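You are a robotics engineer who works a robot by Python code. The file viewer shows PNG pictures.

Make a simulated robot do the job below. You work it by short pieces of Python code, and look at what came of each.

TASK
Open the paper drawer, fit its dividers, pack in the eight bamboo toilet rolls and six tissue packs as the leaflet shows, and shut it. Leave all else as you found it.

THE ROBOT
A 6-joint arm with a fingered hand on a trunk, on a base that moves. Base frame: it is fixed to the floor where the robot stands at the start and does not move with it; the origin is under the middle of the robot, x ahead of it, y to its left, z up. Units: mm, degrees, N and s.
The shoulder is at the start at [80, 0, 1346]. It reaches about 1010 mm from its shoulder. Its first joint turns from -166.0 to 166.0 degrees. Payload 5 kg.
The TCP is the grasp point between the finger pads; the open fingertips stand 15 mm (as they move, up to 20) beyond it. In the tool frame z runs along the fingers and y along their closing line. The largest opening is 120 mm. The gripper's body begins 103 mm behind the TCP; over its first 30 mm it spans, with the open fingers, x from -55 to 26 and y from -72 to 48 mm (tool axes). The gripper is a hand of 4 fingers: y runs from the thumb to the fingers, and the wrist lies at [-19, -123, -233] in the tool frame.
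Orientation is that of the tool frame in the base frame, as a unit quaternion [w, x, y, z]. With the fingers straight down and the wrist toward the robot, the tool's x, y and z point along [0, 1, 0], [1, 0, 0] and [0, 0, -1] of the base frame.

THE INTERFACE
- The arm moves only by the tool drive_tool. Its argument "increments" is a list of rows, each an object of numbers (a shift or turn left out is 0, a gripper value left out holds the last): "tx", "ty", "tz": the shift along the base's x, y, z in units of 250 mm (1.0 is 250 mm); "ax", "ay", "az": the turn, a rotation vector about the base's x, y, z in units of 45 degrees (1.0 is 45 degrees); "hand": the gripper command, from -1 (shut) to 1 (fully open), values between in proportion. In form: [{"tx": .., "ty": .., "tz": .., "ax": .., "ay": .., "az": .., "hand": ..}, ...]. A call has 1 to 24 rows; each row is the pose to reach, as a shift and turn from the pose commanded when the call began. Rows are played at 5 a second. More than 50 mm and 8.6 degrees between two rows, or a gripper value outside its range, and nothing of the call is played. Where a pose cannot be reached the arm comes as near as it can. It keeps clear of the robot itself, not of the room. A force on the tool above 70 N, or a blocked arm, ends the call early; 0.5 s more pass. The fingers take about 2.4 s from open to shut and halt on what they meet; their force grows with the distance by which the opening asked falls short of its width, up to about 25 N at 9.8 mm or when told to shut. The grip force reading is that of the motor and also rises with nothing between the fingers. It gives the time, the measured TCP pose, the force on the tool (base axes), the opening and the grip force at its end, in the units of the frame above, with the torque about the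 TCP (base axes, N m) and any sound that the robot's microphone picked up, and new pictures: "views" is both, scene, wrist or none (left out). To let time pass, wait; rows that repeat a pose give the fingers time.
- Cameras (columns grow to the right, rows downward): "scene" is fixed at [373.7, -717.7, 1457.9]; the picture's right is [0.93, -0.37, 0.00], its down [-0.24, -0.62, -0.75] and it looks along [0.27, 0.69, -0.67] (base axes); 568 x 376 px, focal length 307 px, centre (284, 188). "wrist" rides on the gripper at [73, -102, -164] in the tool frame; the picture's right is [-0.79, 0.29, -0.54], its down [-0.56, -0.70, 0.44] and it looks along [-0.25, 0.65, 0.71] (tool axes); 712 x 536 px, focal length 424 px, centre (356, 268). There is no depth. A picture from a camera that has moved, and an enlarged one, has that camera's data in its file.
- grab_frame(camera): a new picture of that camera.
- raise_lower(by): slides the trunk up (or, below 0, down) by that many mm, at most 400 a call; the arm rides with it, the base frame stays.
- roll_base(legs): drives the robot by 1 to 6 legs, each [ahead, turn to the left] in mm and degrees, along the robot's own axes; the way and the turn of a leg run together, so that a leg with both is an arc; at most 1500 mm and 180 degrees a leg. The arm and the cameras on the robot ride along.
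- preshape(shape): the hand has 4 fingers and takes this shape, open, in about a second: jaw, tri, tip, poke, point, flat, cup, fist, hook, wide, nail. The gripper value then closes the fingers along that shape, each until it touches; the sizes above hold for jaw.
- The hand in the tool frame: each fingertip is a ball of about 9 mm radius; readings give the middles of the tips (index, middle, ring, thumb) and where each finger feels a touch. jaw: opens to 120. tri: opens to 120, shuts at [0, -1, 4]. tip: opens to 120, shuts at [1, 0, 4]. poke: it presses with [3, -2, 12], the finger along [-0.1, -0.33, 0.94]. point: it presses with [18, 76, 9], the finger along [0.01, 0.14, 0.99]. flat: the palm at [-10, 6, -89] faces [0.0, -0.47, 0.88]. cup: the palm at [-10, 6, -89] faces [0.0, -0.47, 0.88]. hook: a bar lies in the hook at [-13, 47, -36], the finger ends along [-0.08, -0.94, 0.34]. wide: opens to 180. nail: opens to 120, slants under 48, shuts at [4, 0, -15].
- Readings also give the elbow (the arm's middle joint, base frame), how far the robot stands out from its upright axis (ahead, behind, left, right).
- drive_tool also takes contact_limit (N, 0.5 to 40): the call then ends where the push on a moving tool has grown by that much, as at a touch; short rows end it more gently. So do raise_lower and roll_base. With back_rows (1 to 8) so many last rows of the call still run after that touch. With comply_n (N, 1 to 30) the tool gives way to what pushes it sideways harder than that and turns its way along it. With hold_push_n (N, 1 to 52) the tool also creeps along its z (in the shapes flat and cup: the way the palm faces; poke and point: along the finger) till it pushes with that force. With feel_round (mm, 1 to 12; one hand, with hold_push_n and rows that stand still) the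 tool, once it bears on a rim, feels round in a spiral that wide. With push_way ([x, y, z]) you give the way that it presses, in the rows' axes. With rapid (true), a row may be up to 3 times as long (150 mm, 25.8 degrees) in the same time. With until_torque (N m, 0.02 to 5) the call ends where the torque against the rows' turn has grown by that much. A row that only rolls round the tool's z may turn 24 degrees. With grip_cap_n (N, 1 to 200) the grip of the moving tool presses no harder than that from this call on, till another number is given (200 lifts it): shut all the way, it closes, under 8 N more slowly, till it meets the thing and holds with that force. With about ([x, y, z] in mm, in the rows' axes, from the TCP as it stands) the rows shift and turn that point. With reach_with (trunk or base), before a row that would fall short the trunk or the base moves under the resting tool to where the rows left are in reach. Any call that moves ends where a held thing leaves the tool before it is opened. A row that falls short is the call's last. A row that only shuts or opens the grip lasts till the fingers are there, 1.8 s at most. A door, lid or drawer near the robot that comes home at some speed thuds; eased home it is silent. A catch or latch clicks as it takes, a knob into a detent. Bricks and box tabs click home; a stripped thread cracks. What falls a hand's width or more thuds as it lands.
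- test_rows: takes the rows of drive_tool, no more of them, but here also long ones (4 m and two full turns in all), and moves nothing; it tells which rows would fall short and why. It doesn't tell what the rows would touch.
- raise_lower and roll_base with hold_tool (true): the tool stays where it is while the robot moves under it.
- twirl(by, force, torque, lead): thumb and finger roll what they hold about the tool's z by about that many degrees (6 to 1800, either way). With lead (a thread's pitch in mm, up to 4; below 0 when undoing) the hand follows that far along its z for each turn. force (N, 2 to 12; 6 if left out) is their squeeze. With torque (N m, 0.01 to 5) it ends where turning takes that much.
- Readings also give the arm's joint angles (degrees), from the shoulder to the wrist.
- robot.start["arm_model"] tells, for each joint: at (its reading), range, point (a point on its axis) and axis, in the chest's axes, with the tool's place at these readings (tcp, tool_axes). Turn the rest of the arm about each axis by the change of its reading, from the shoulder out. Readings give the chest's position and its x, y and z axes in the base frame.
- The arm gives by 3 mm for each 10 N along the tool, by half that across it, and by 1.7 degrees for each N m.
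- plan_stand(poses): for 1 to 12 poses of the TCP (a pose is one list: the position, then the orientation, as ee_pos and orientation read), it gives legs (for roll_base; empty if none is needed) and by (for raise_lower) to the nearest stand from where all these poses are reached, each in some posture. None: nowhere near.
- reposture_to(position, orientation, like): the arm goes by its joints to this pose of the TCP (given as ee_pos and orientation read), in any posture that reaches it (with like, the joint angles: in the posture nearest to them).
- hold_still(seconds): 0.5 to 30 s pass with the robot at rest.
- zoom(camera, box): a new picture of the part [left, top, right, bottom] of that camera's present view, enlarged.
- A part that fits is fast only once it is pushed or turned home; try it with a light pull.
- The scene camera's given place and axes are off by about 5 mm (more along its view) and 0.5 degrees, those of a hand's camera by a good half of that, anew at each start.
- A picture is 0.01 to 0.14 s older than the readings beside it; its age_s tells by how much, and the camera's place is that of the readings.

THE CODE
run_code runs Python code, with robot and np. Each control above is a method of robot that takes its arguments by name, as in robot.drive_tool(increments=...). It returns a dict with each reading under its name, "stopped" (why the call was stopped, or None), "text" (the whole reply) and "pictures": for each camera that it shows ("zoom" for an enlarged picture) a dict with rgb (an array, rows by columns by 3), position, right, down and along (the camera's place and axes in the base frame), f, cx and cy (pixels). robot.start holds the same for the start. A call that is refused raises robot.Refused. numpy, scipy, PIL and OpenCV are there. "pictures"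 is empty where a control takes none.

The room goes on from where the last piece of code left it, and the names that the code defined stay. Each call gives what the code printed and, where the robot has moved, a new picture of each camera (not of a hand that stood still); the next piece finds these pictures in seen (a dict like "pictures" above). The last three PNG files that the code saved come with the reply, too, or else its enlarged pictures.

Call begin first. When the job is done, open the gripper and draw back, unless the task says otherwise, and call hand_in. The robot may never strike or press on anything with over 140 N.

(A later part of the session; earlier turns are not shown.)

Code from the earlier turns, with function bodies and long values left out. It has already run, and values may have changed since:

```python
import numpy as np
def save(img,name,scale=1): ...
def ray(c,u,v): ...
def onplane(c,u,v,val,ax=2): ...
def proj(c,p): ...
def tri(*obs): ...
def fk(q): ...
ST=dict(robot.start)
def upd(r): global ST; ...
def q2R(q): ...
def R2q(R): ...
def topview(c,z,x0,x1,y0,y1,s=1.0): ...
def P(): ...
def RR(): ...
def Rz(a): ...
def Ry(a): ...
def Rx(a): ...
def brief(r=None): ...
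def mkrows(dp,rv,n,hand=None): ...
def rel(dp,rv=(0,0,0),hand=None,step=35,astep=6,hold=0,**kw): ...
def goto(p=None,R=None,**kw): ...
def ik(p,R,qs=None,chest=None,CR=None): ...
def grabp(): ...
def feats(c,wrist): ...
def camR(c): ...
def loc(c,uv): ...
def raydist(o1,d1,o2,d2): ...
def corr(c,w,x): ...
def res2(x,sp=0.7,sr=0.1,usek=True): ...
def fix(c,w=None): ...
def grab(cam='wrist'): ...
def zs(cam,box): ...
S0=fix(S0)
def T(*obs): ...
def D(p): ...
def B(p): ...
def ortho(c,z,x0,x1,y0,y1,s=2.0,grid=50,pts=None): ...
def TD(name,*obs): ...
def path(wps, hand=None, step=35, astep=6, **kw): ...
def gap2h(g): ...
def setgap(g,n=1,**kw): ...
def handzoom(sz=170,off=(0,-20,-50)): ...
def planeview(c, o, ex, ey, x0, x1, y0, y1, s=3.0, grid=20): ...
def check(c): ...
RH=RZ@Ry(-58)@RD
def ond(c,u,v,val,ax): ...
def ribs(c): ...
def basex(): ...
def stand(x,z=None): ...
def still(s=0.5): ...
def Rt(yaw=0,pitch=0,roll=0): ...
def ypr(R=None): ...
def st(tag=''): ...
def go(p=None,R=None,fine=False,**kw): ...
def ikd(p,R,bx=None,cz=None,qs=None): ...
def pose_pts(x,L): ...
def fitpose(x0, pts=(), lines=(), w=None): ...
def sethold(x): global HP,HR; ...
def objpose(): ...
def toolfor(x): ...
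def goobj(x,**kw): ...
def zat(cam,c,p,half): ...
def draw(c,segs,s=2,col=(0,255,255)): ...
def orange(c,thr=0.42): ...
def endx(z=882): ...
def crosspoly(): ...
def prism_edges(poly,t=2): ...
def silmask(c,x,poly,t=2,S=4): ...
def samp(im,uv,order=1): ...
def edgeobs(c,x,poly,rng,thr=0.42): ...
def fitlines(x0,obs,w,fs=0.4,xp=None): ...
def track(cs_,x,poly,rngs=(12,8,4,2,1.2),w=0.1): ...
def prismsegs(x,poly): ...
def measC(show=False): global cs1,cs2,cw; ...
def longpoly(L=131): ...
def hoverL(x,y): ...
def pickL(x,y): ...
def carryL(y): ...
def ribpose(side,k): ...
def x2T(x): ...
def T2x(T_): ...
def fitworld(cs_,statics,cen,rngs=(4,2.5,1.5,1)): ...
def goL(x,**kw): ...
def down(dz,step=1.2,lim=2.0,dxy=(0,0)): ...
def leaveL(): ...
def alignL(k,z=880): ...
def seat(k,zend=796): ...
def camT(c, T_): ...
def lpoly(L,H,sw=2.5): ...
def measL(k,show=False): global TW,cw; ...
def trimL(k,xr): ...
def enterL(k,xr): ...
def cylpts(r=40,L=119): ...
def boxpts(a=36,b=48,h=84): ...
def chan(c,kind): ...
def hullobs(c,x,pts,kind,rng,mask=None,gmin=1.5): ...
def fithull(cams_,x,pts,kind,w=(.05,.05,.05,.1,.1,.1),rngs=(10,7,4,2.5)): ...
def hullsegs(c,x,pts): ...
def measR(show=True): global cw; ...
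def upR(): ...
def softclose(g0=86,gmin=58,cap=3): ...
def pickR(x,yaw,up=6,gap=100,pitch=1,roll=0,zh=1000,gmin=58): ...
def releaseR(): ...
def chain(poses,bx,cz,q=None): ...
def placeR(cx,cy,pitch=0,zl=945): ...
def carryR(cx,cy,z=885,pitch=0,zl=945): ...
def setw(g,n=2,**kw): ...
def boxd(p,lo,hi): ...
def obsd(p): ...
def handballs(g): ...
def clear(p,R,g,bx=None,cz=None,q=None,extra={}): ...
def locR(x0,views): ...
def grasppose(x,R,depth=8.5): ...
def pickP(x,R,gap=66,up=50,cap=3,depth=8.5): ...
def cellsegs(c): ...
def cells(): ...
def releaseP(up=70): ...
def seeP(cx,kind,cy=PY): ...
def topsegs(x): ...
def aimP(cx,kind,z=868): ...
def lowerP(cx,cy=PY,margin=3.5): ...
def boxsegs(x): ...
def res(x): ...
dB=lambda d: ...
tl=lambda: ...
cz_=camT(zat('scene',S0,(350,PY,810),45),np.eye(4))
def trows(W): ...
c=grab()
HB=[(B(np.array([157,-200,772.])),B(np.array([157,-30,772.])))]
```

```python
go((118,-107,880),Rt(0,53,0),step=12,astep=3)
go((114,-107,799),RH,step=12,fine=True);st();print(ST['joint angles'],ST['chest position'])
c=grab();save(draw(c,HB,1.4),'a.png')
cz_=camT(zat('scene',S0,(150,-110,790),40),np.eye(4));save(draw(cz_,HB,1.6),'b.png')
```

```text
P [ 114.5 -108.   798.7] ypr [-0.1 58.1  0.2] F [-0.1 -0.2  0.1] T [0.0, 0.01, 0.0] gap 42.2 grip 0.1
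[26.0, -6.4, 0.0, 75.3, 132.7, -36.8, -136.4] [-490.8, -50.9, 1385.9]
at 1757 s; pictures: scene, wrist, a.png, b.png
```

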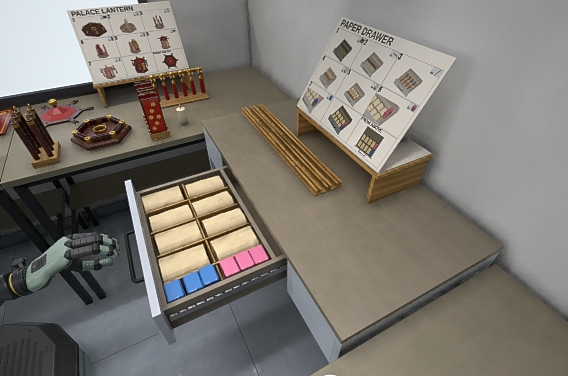

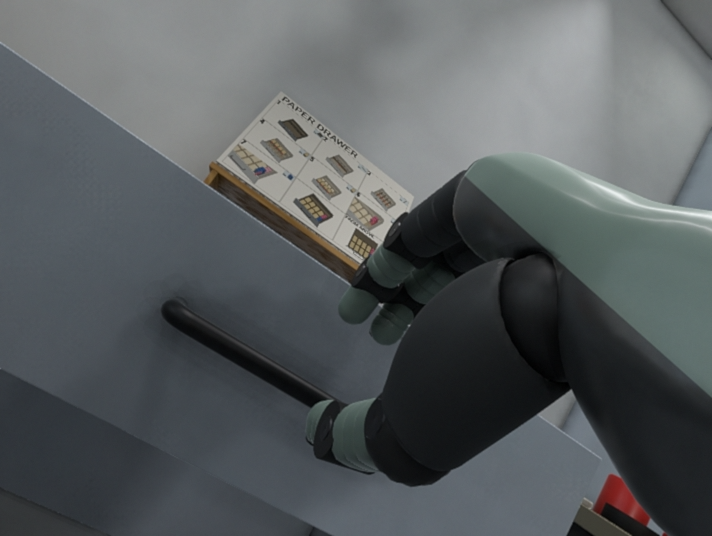

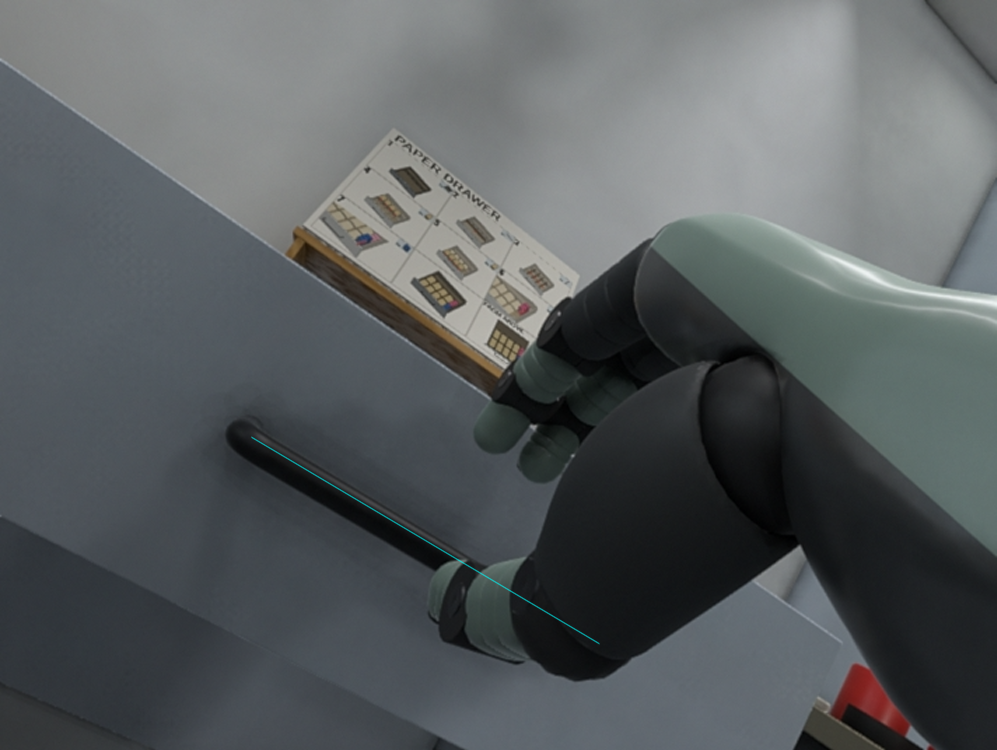

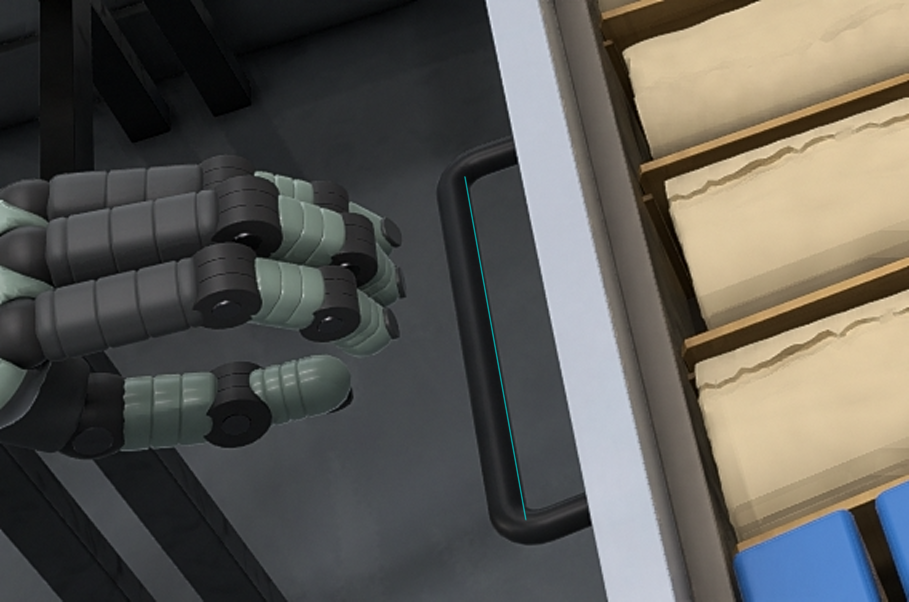

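```python
go((126,-107,787),RH,step=8,fine=True)
r=go((151,-107,771.5),RH,step=3,contact_limit=3);still();st();assert not r['stopped']
r=upd(robot.drive_tool(increments=[{'hand':gap2h(24)}]*2,grip_cap_n=18))
r=upd(robot.drive_tool(increments=[{'hand':-1}]*6,comply_n=3));still();st();print(tl())
cz_=camT(zat('scene',S0,(150,-110,790),40),np.eye(4));save(cz_['rgb'],'b.png',1.5)
```

```text
P [ 151.6 -108.   771.7] ypr [ 0.3 58.2 -0.1] F [ 0.3 -0.  -0. ] T [-0.03, 0.0, -0.01] gap 42.2 grip 0.0
 P [ 151.5 -107.4  770.8] ypr [ 0.5 58.1 -0.1] F [2.2 0.1 2.5] T [-0.01, 0.02, -0.04] gap 6.6 grip 17.8
['touch: [[8.1, 5.0, 3.5], [-13.3, 6.3, 2.9], [-35.1, 6.6, 0.0], [0.6, -5.8, 2.9]]']
at 1767 s; pictures: scene, wrist, b.png
```

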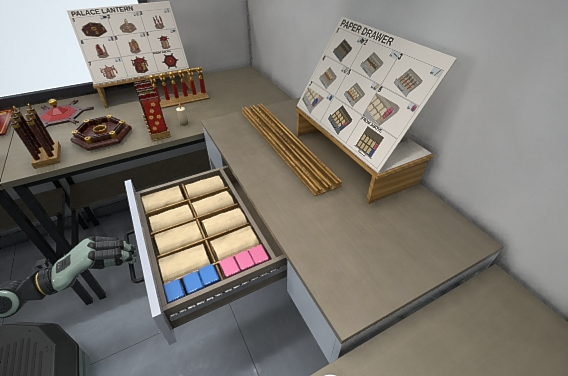

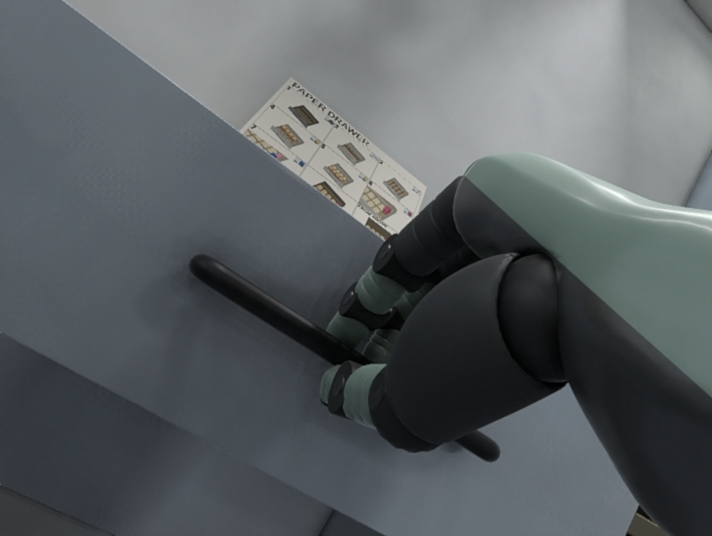

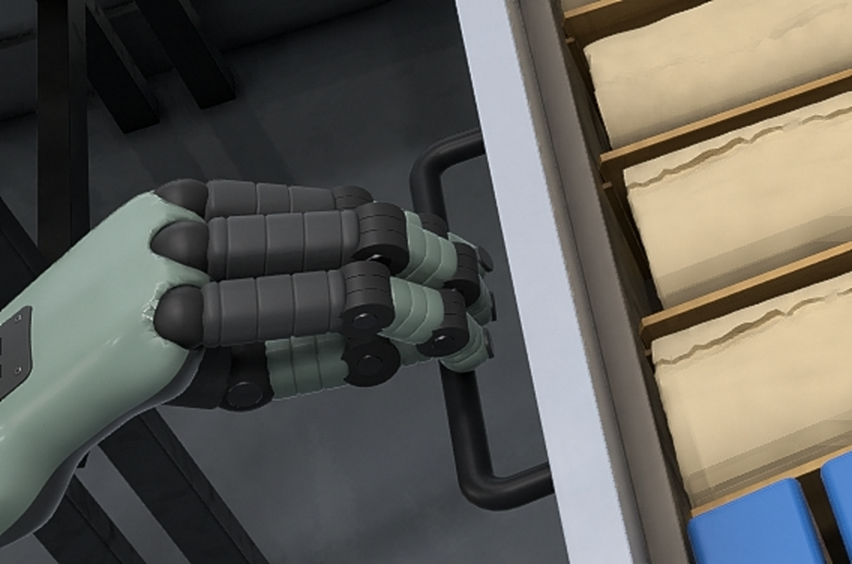

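```python
r=rel(dB((40,0,0)),step=3,comply_n=6,contact_limit=16);st();assert not r['stopped']
r=rel(dB((60,0,0)),step=4,comply_n=6,contact_limit=12);st();print(ST['joint angles'],tl())
save(zs('scene',[130,160,322,320])['rgb'],'b.png',1.6)
```

```text
P [ 190.7 -106.9  766.5] ypr [-0.2 57.5  0.4] F [-4.   0.  -5.7] T [-0.02, -0.16, 0.02] gap 3.3 grip 17.5
 P [ 249.8 -106.6  765.9] ypr [-0.2 57.5  0.4] F [-4.4 -0.2 -5.4] T [-0.02, -0.16, 0.01] gap 3.0 grip 18.2
[17.7, 17.8, 0.0, 38.3, 152.7, -42.1, -157.3] ['touch: [-, -, -, [0.6, -7.8, -8.5]]']
at 1773 s; pictures: scene, wrist, b.png
```

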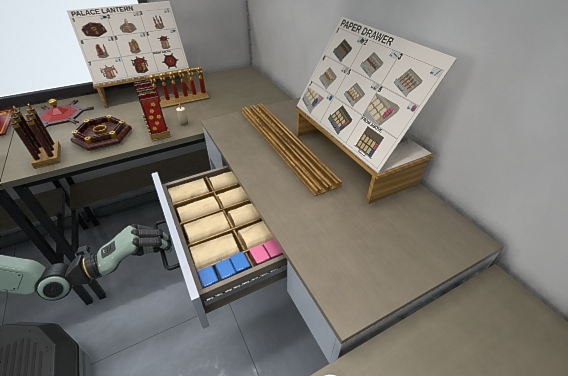

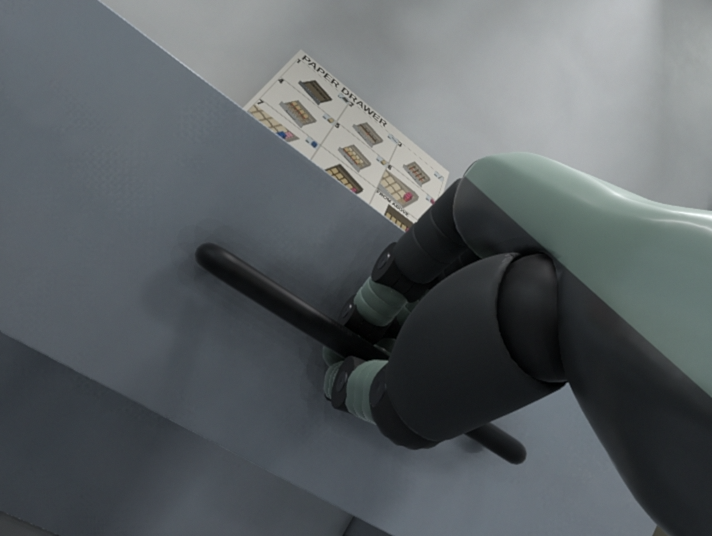

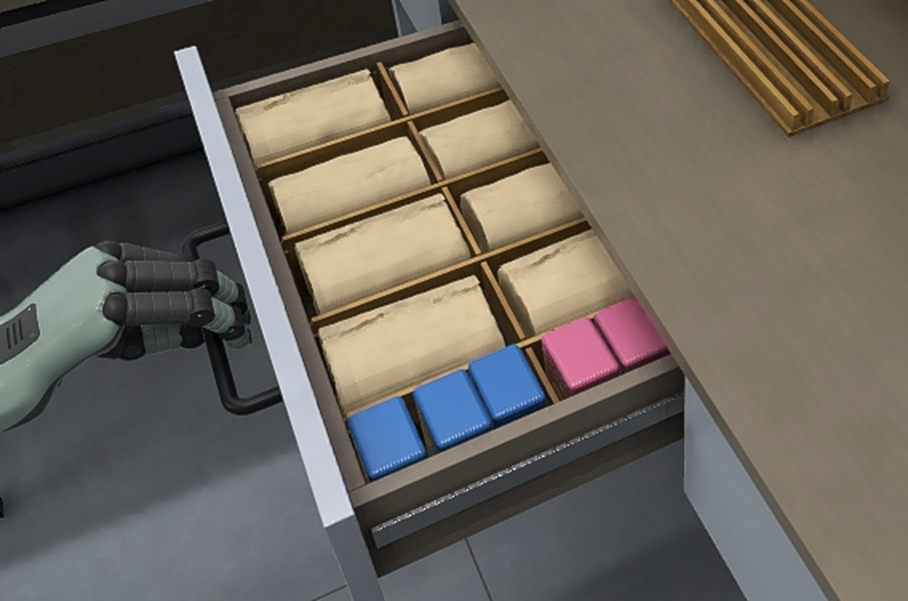

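```python
r=upd(robot.roll_base(legs=[[125,0]],hold_tool=True));st();print(basex());assert not r['stopped']
r=rel(dB((110,0,0)),step=5,comply_n=6,contact_limit=12);st();print(ST['joint angles'],tl());assert not r['stopped']
save(zs('scene',[160,160,352,320])['rgb'],'b.png',1.6)
r=upd(robot.roll_base(legs=[[125,0]],hold_tool=True));st();print(basex());assert not r['stopped']
r=rel(dB((60,0,0)),step=4,comply_n=6,contact_limit=12);st();print(ST['joint angles'],tl())
save(zs('scene',[180,160,372,320])['rgb'],'c.png',1.6)
```

```text
P [ 252.4 -107.1  765.9] ypr [-0.4 57.6  0.6] F [-5.7  0.6 -7.6] T [-0.01, -0.21, -0.02] gap 2.7 grip 17.8
-369.8299154129049
 P [ 258.4 -108.2  763.8] ypr [-0.5 57.7  0.7] F [ 0.9  0.5 -8. ] T [0.01, -0.14, 0.0] gap 1.5 grip 17.9 | stopped in row 3: the held thing left the tool; the commanded pose is now the measured one
[24.3, -1.3, 0.0, 63.2, 140.5, -40.6, -145.4] ['touch: [-, -, -, [2.2, -6.3, -6.7]]']
Traceback (most recent call last):
  File "code180", line 2, in <module>
    r=rel(dB((110,0,0)),step=5,comply_n=6,contact_limit=12);st();print(ST['joint angles'],tl());assert not r['stopped']
                                                                                                       ^^^^^^^^^^^^^^^^
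AssertionError
at 1778 s; pictures: scene, wrist
```

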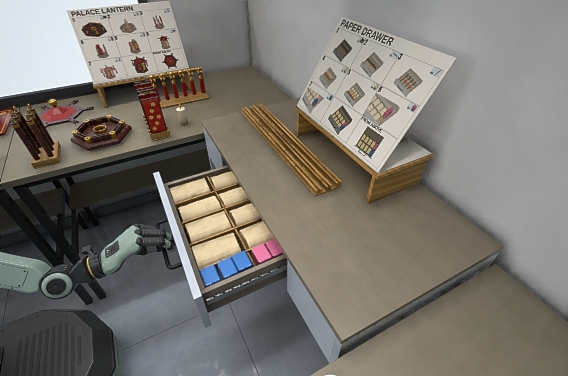

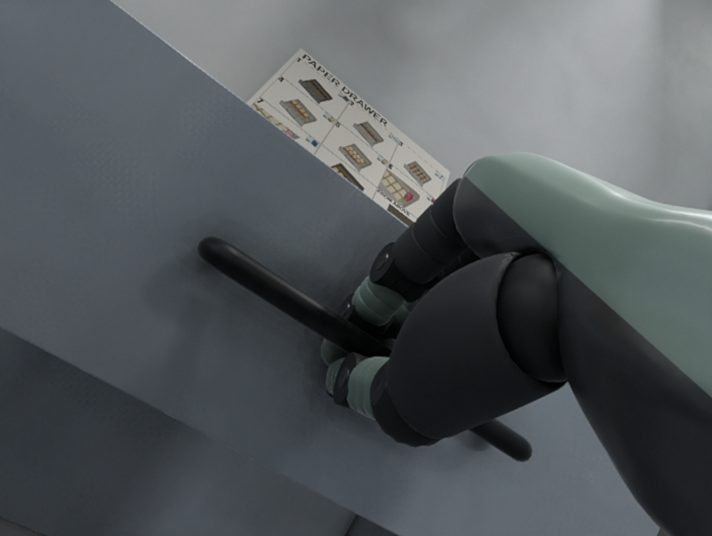

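```python
rel((0,0,0),hand=gap2h(42),hold=4);setgap(42,3);st();print(tl())
r=rel(-50*RR()[:,2],step=5,contact_limit=4);st();assert not r['stopped']
p=D(P());go((p[0],-107,803),RH,step=6);setgap(4,8,grip_cap_n=3);still();st();print(ST['fingertips'])
r=rel(dB((70,0,0)),step=2.5,contact_limit=2);still();st();print(tl())
save(zs('scene',[130,160,322,320])['rgb'],'b.png',1.6)
```

```text
P [ 258.8 -106.8  762.8] ypr [-0.2 57.9  0.3] F [-1.2 -0.3  0.4] T [0.05, 0.01, 0.03] gap 42.6 grip 0.1
[]
 P [ 214.3 -106.9  791.6] ypr [-0.2 57.9  0.3] F [ 0.2 -0.9  0.3] T [0.0, 0.03, -0.01] gap 42.6 grip 0.0
 P [ 213.8 -106.2  802.3] ypr [-0.2 57.8  0.5] F [-0.1  0.3  0. ] T [0.01, 0.01, -0.01] gap 2.9 grip 0.1
[[6.7, 11.0, 4.2], [-15.7, 10.6, 4.0], [-35.5, 11.4, -0.4], [-0.1, -13.0, 3.5]]
 P [ 268.1 -107.7  804. ] ypr [-0.2 57.9  0.5] F [-1.1  0.  -0.1] T [-0.01, -0.07, 0.0] gap 3.4 grip 0.0
['touch: [-, [-14.7, 33.5, 2.3], -, -]']
at 1794 s; pictures: scene, wrist, b.png
```

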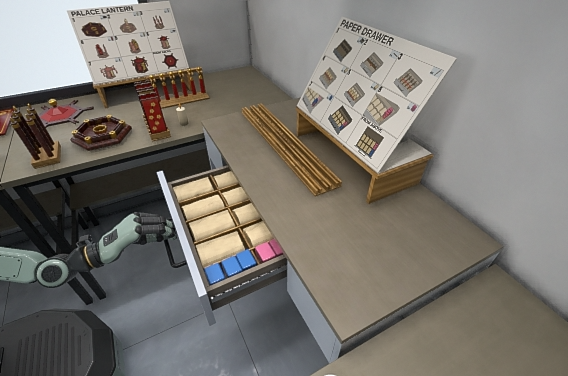

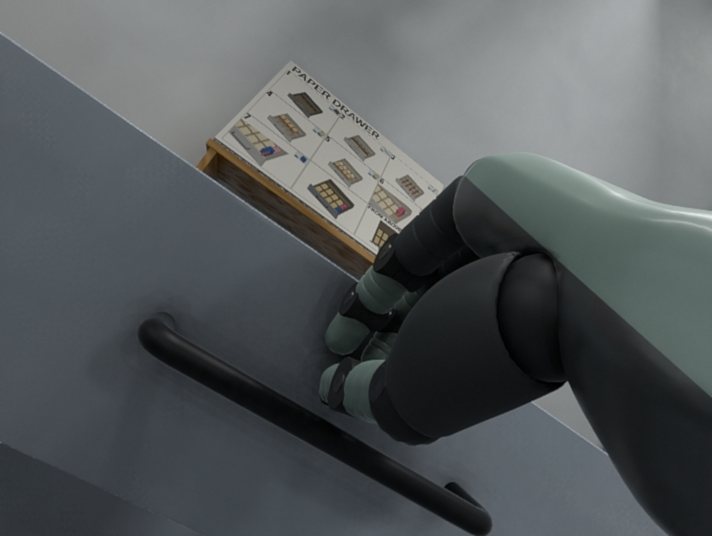

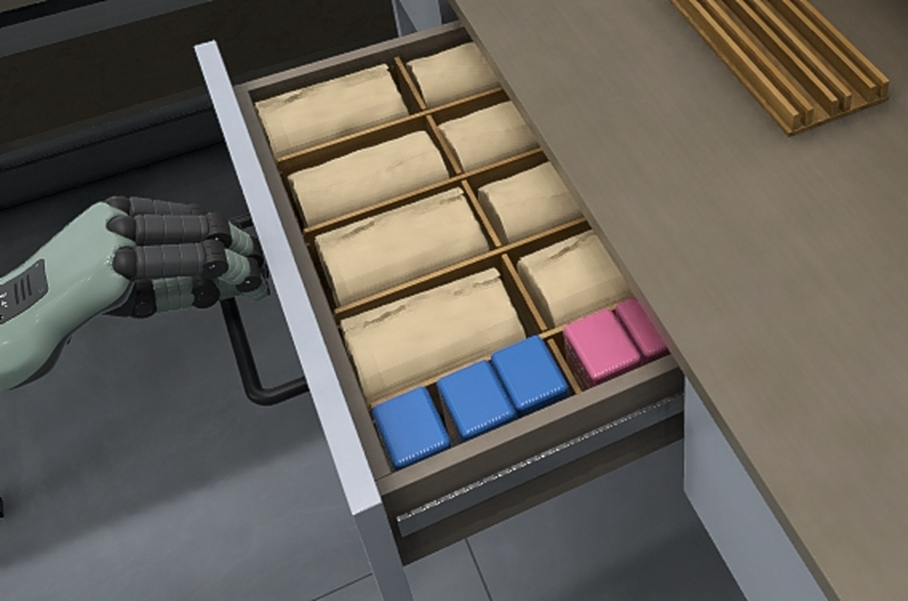

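```python
r=rel(dB((100,0,-3)),step=4,contact_limit=10);st();print(ST['joint angles'],tl());assert not r['stopped']
save(zs('scene',[180,160,372,320])['rgb'],'b.png',1.6)
rel(dB((-6,0,0)),hold=1)
r=upd(robot.roll_base(legs=[[140,0]],hold_tool=True));st();print(basex());assert not r['stopped']
r=rel(dB((460-D(P())[0],0,0)),step=4,contact_limit=10);st();print(ST['joint angles'],tl())
save(zs('scene',[180,160,372,320])['rgb'],'c.png',1.6)
```

```text
P [ 366.6 -107.1  800.3] ypr [-0.4 58.1  0.5] F [-4.6  0.1  2.1] T [-0.03, -0.18, -0.08] gap 3.4 grip 0.1
[18.0, 11.5, 0.0, 54.2, 146.6, -34.4, -149.5] ['touch: [-, [-14.4, 33.9, 1.5], -, -]']
 P [ 362.1 -108.7  799.5] ypr [-0.5 57.8  0.4] F [0.2 0.1 0.2] T [-0.01, -0.02, 0.0] gap 3.8 grip 0.1
-225.31012028909757
 P [ 458.3 -109.8  799.8] ypr [-0.5 58.1  0.4] F [-4.  -0.1  1.7] T [0.01, -0.14, -0.05] gap 3.6 grip 0.2
[20.2, 3.9, 0.0, 64.1, 141.3, -33.7, -144.2] ['touch: [-, [-14.9, 33.4, 1.6], -, -]']
at 1810 s; pictures: scene, wrist, b.png, c.png
```

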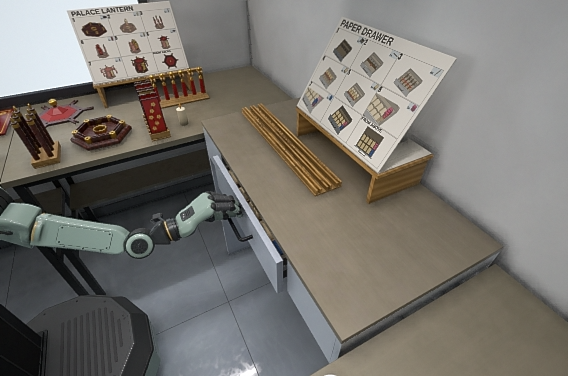

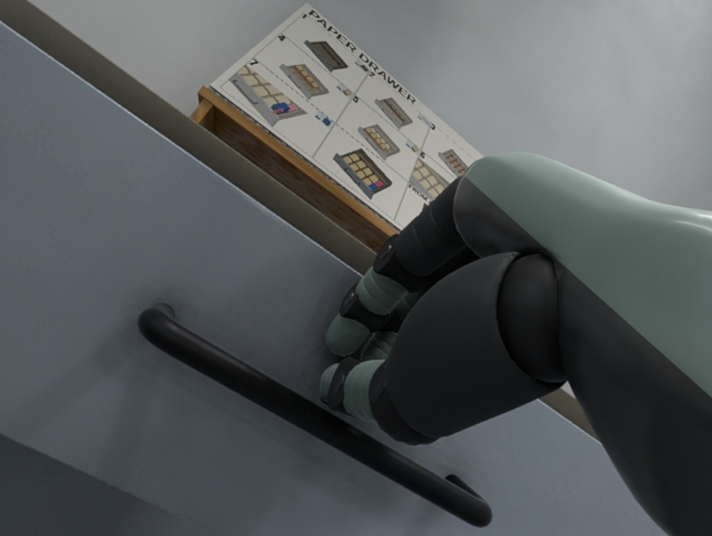

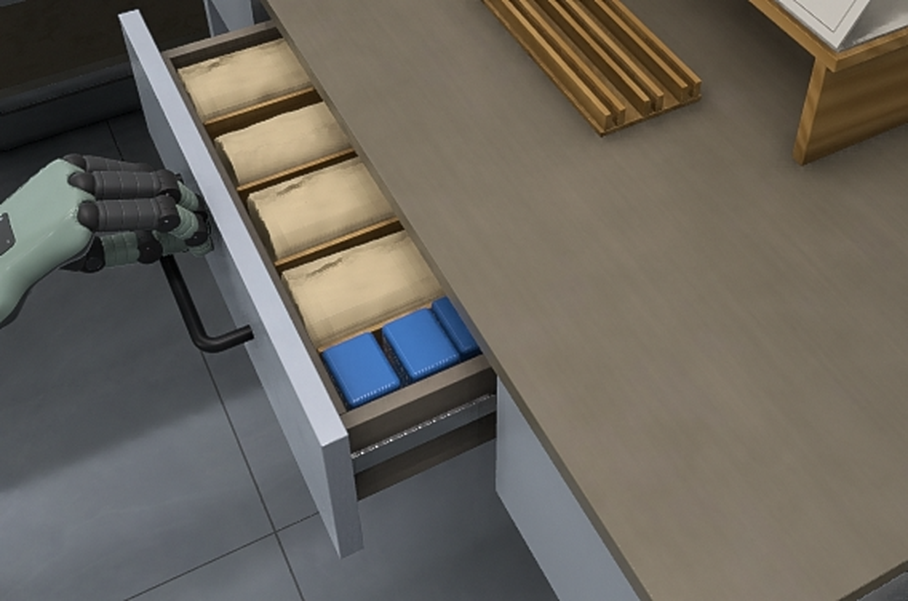

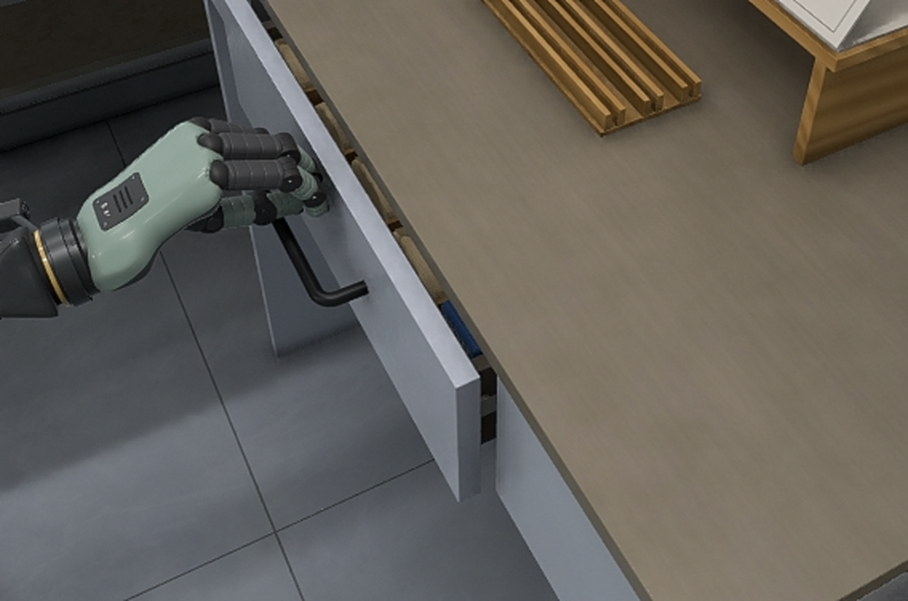

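```python
r=rel(dB((34,0,-1)),step=1.2,contact_limit=8);st();still();st();print(tl())
save(zs('scene',[190,130,350,330])['rgb'],'b.png',1.6)
```

```text
P [ 485.3 -109.6  797.5] ypr [-1.  58.2  0.9] F [-4.1  0.1 -0.2] T [-0.03, -0.08, -0.07] gap 2.9 grip 0.1 | stopped in row 12: the force on the tool changed by as much as was asked; the commanded pose now lies on the row's line, as far along as the tool got
 P [ 485.3 -109.8  797.6] ypr [-1.  58.2  0.9] F [-4.6 -0.1 -0.5] T [0.01, -0.06, -0.06] gap 3.2 grip 0.1
['touch: [[11.1, 11.9, 15.3], [-14.9, 32.8, 3.3], -, -]']
at 1817 s; pictures: scene, wrist, b.png
```

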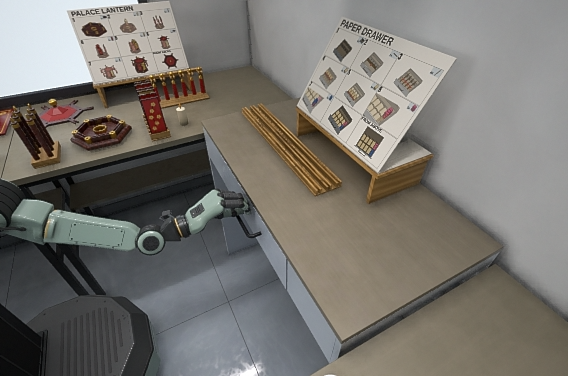

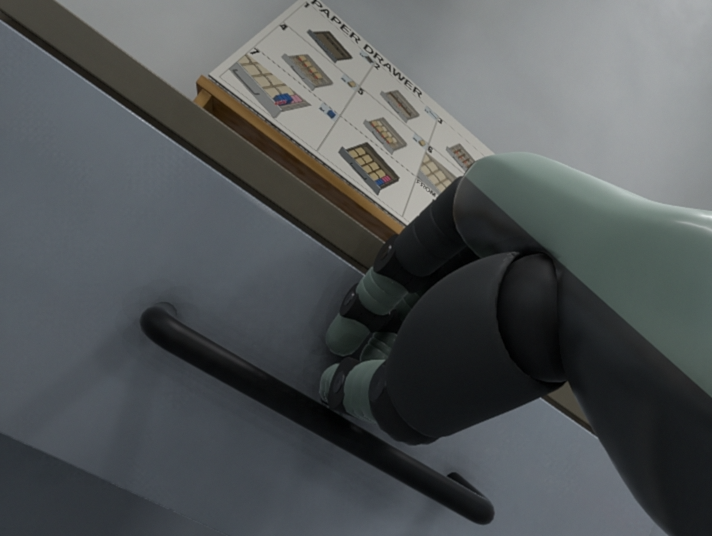

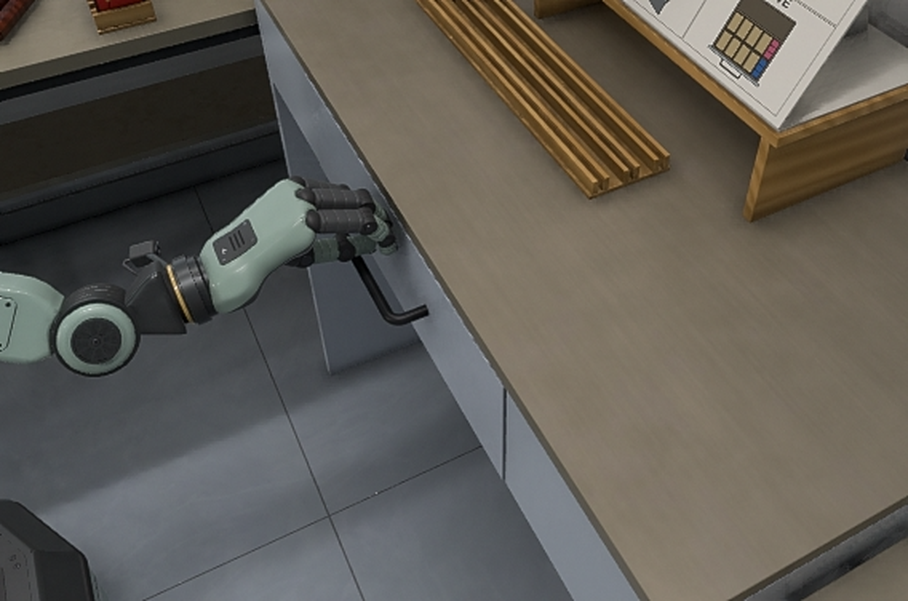

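```python
r=rel(dB((3,0,0)),step=0.6,contact_limit=5);st()
rel(dB((-15,0,2)),step=3);rel(dB((-55,0,30)),step=10)
stand(-330)
go(D(P())+[20,0,90],None,step=12,hand=1.0);setgap(120,6,grip_cap_n=200);still(3);st()
a=robot.start['pictures']['scene']['rgb'];b=grab('scene')['rgb'] if False else robot.grab_frame(camera='scene')['pictures']['scene']['rgb']
save(np.hstack([a,b]),'a.png',1.3)
save(np.hstack([a[120:340,190:350],b[120:340,190:350]]),'b.png',3.5)
cz_=camT(zat('scene',S0,(490,-200,780),42),np.eye(4))
save(draw(cz_,[(B(np.array([467,-200,772.])),B(np.array([467,-30,772.])))],1.6),'c.png')
```

```text
P [ 485.1 -107.6  797.6] ypr [-0.9 58.3  0.6] F [-4.2  0.9 -1.4] T [-0.04, -0.1, 0.0] gap 4.4 grip 0.1 | stopped in row 5: the force on the tool changed by as much as was asked; the commanded pose now lies on the row's line, as far along as the tool got
 P [ 333.3 -110.1  921.1] ypr [-0.7 58.   0.4] F [-0.   0.1  0. ] T [0.03, 0.01, 0.01] gap 113.6 grip 0.0
at 1831 s; pictures: scene, wrist, a.png, b.png, c.png
```

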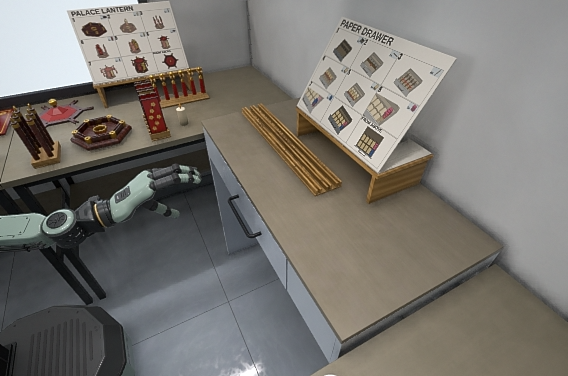

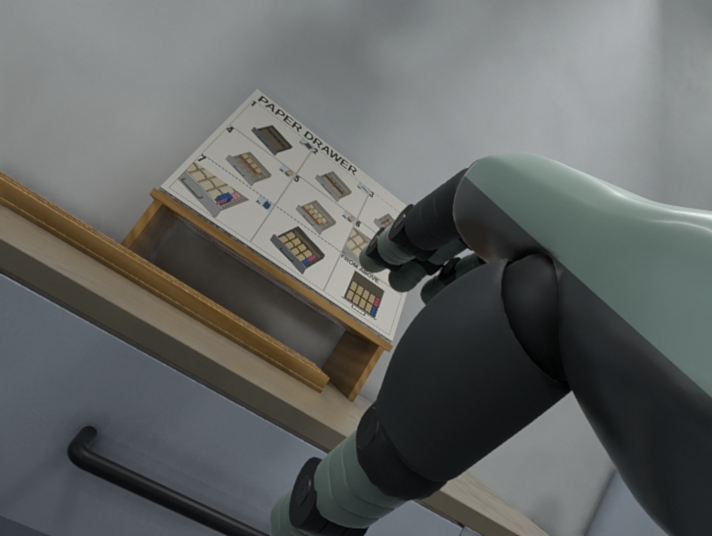

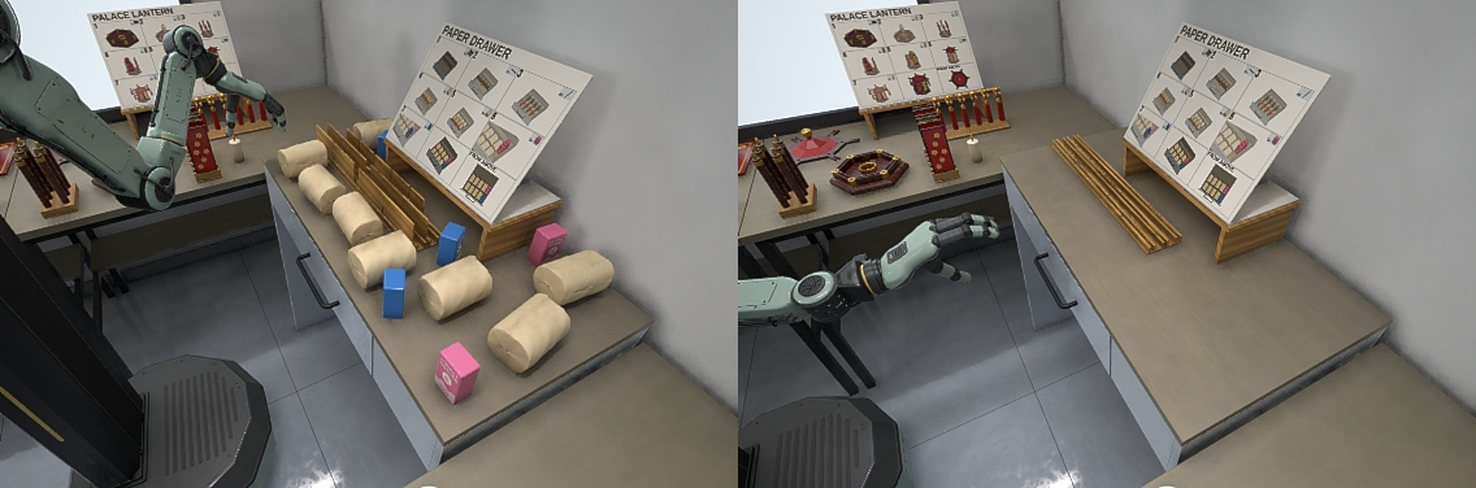

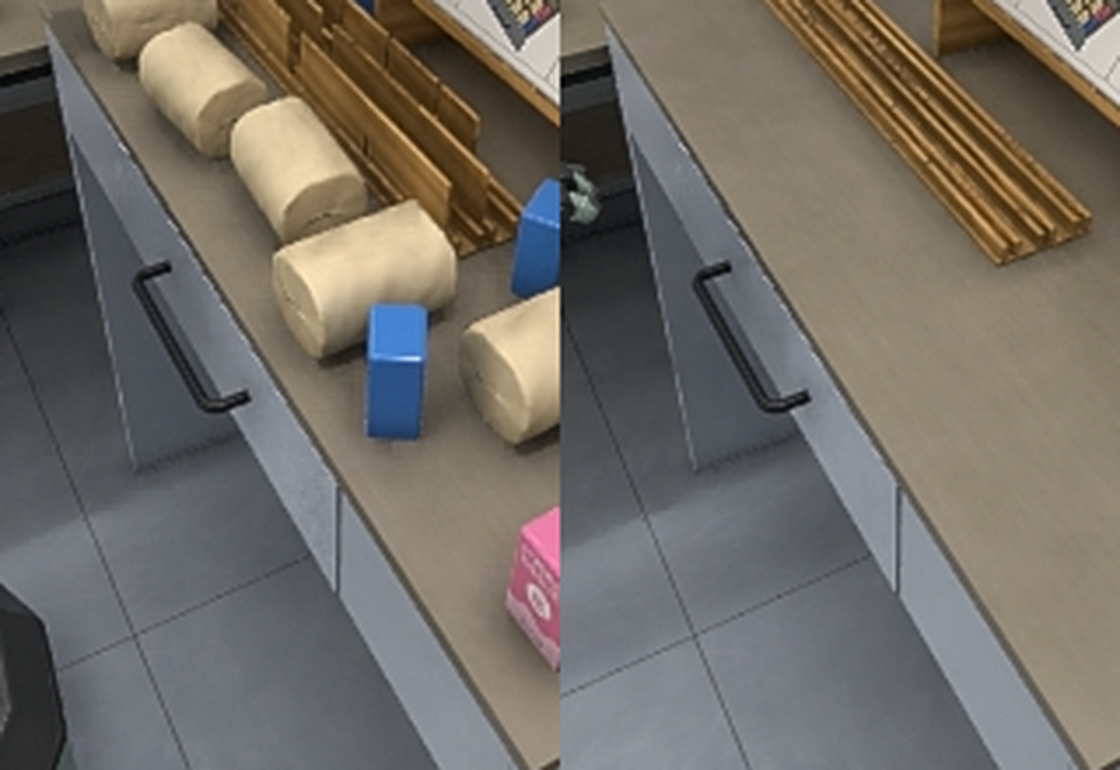

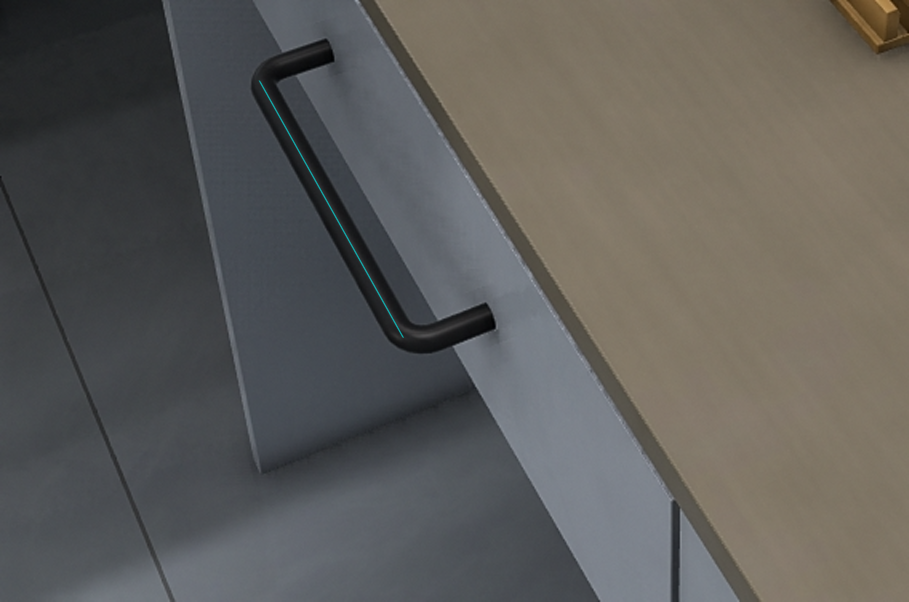

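Request:
hand_in()

```text
Handed in.
```

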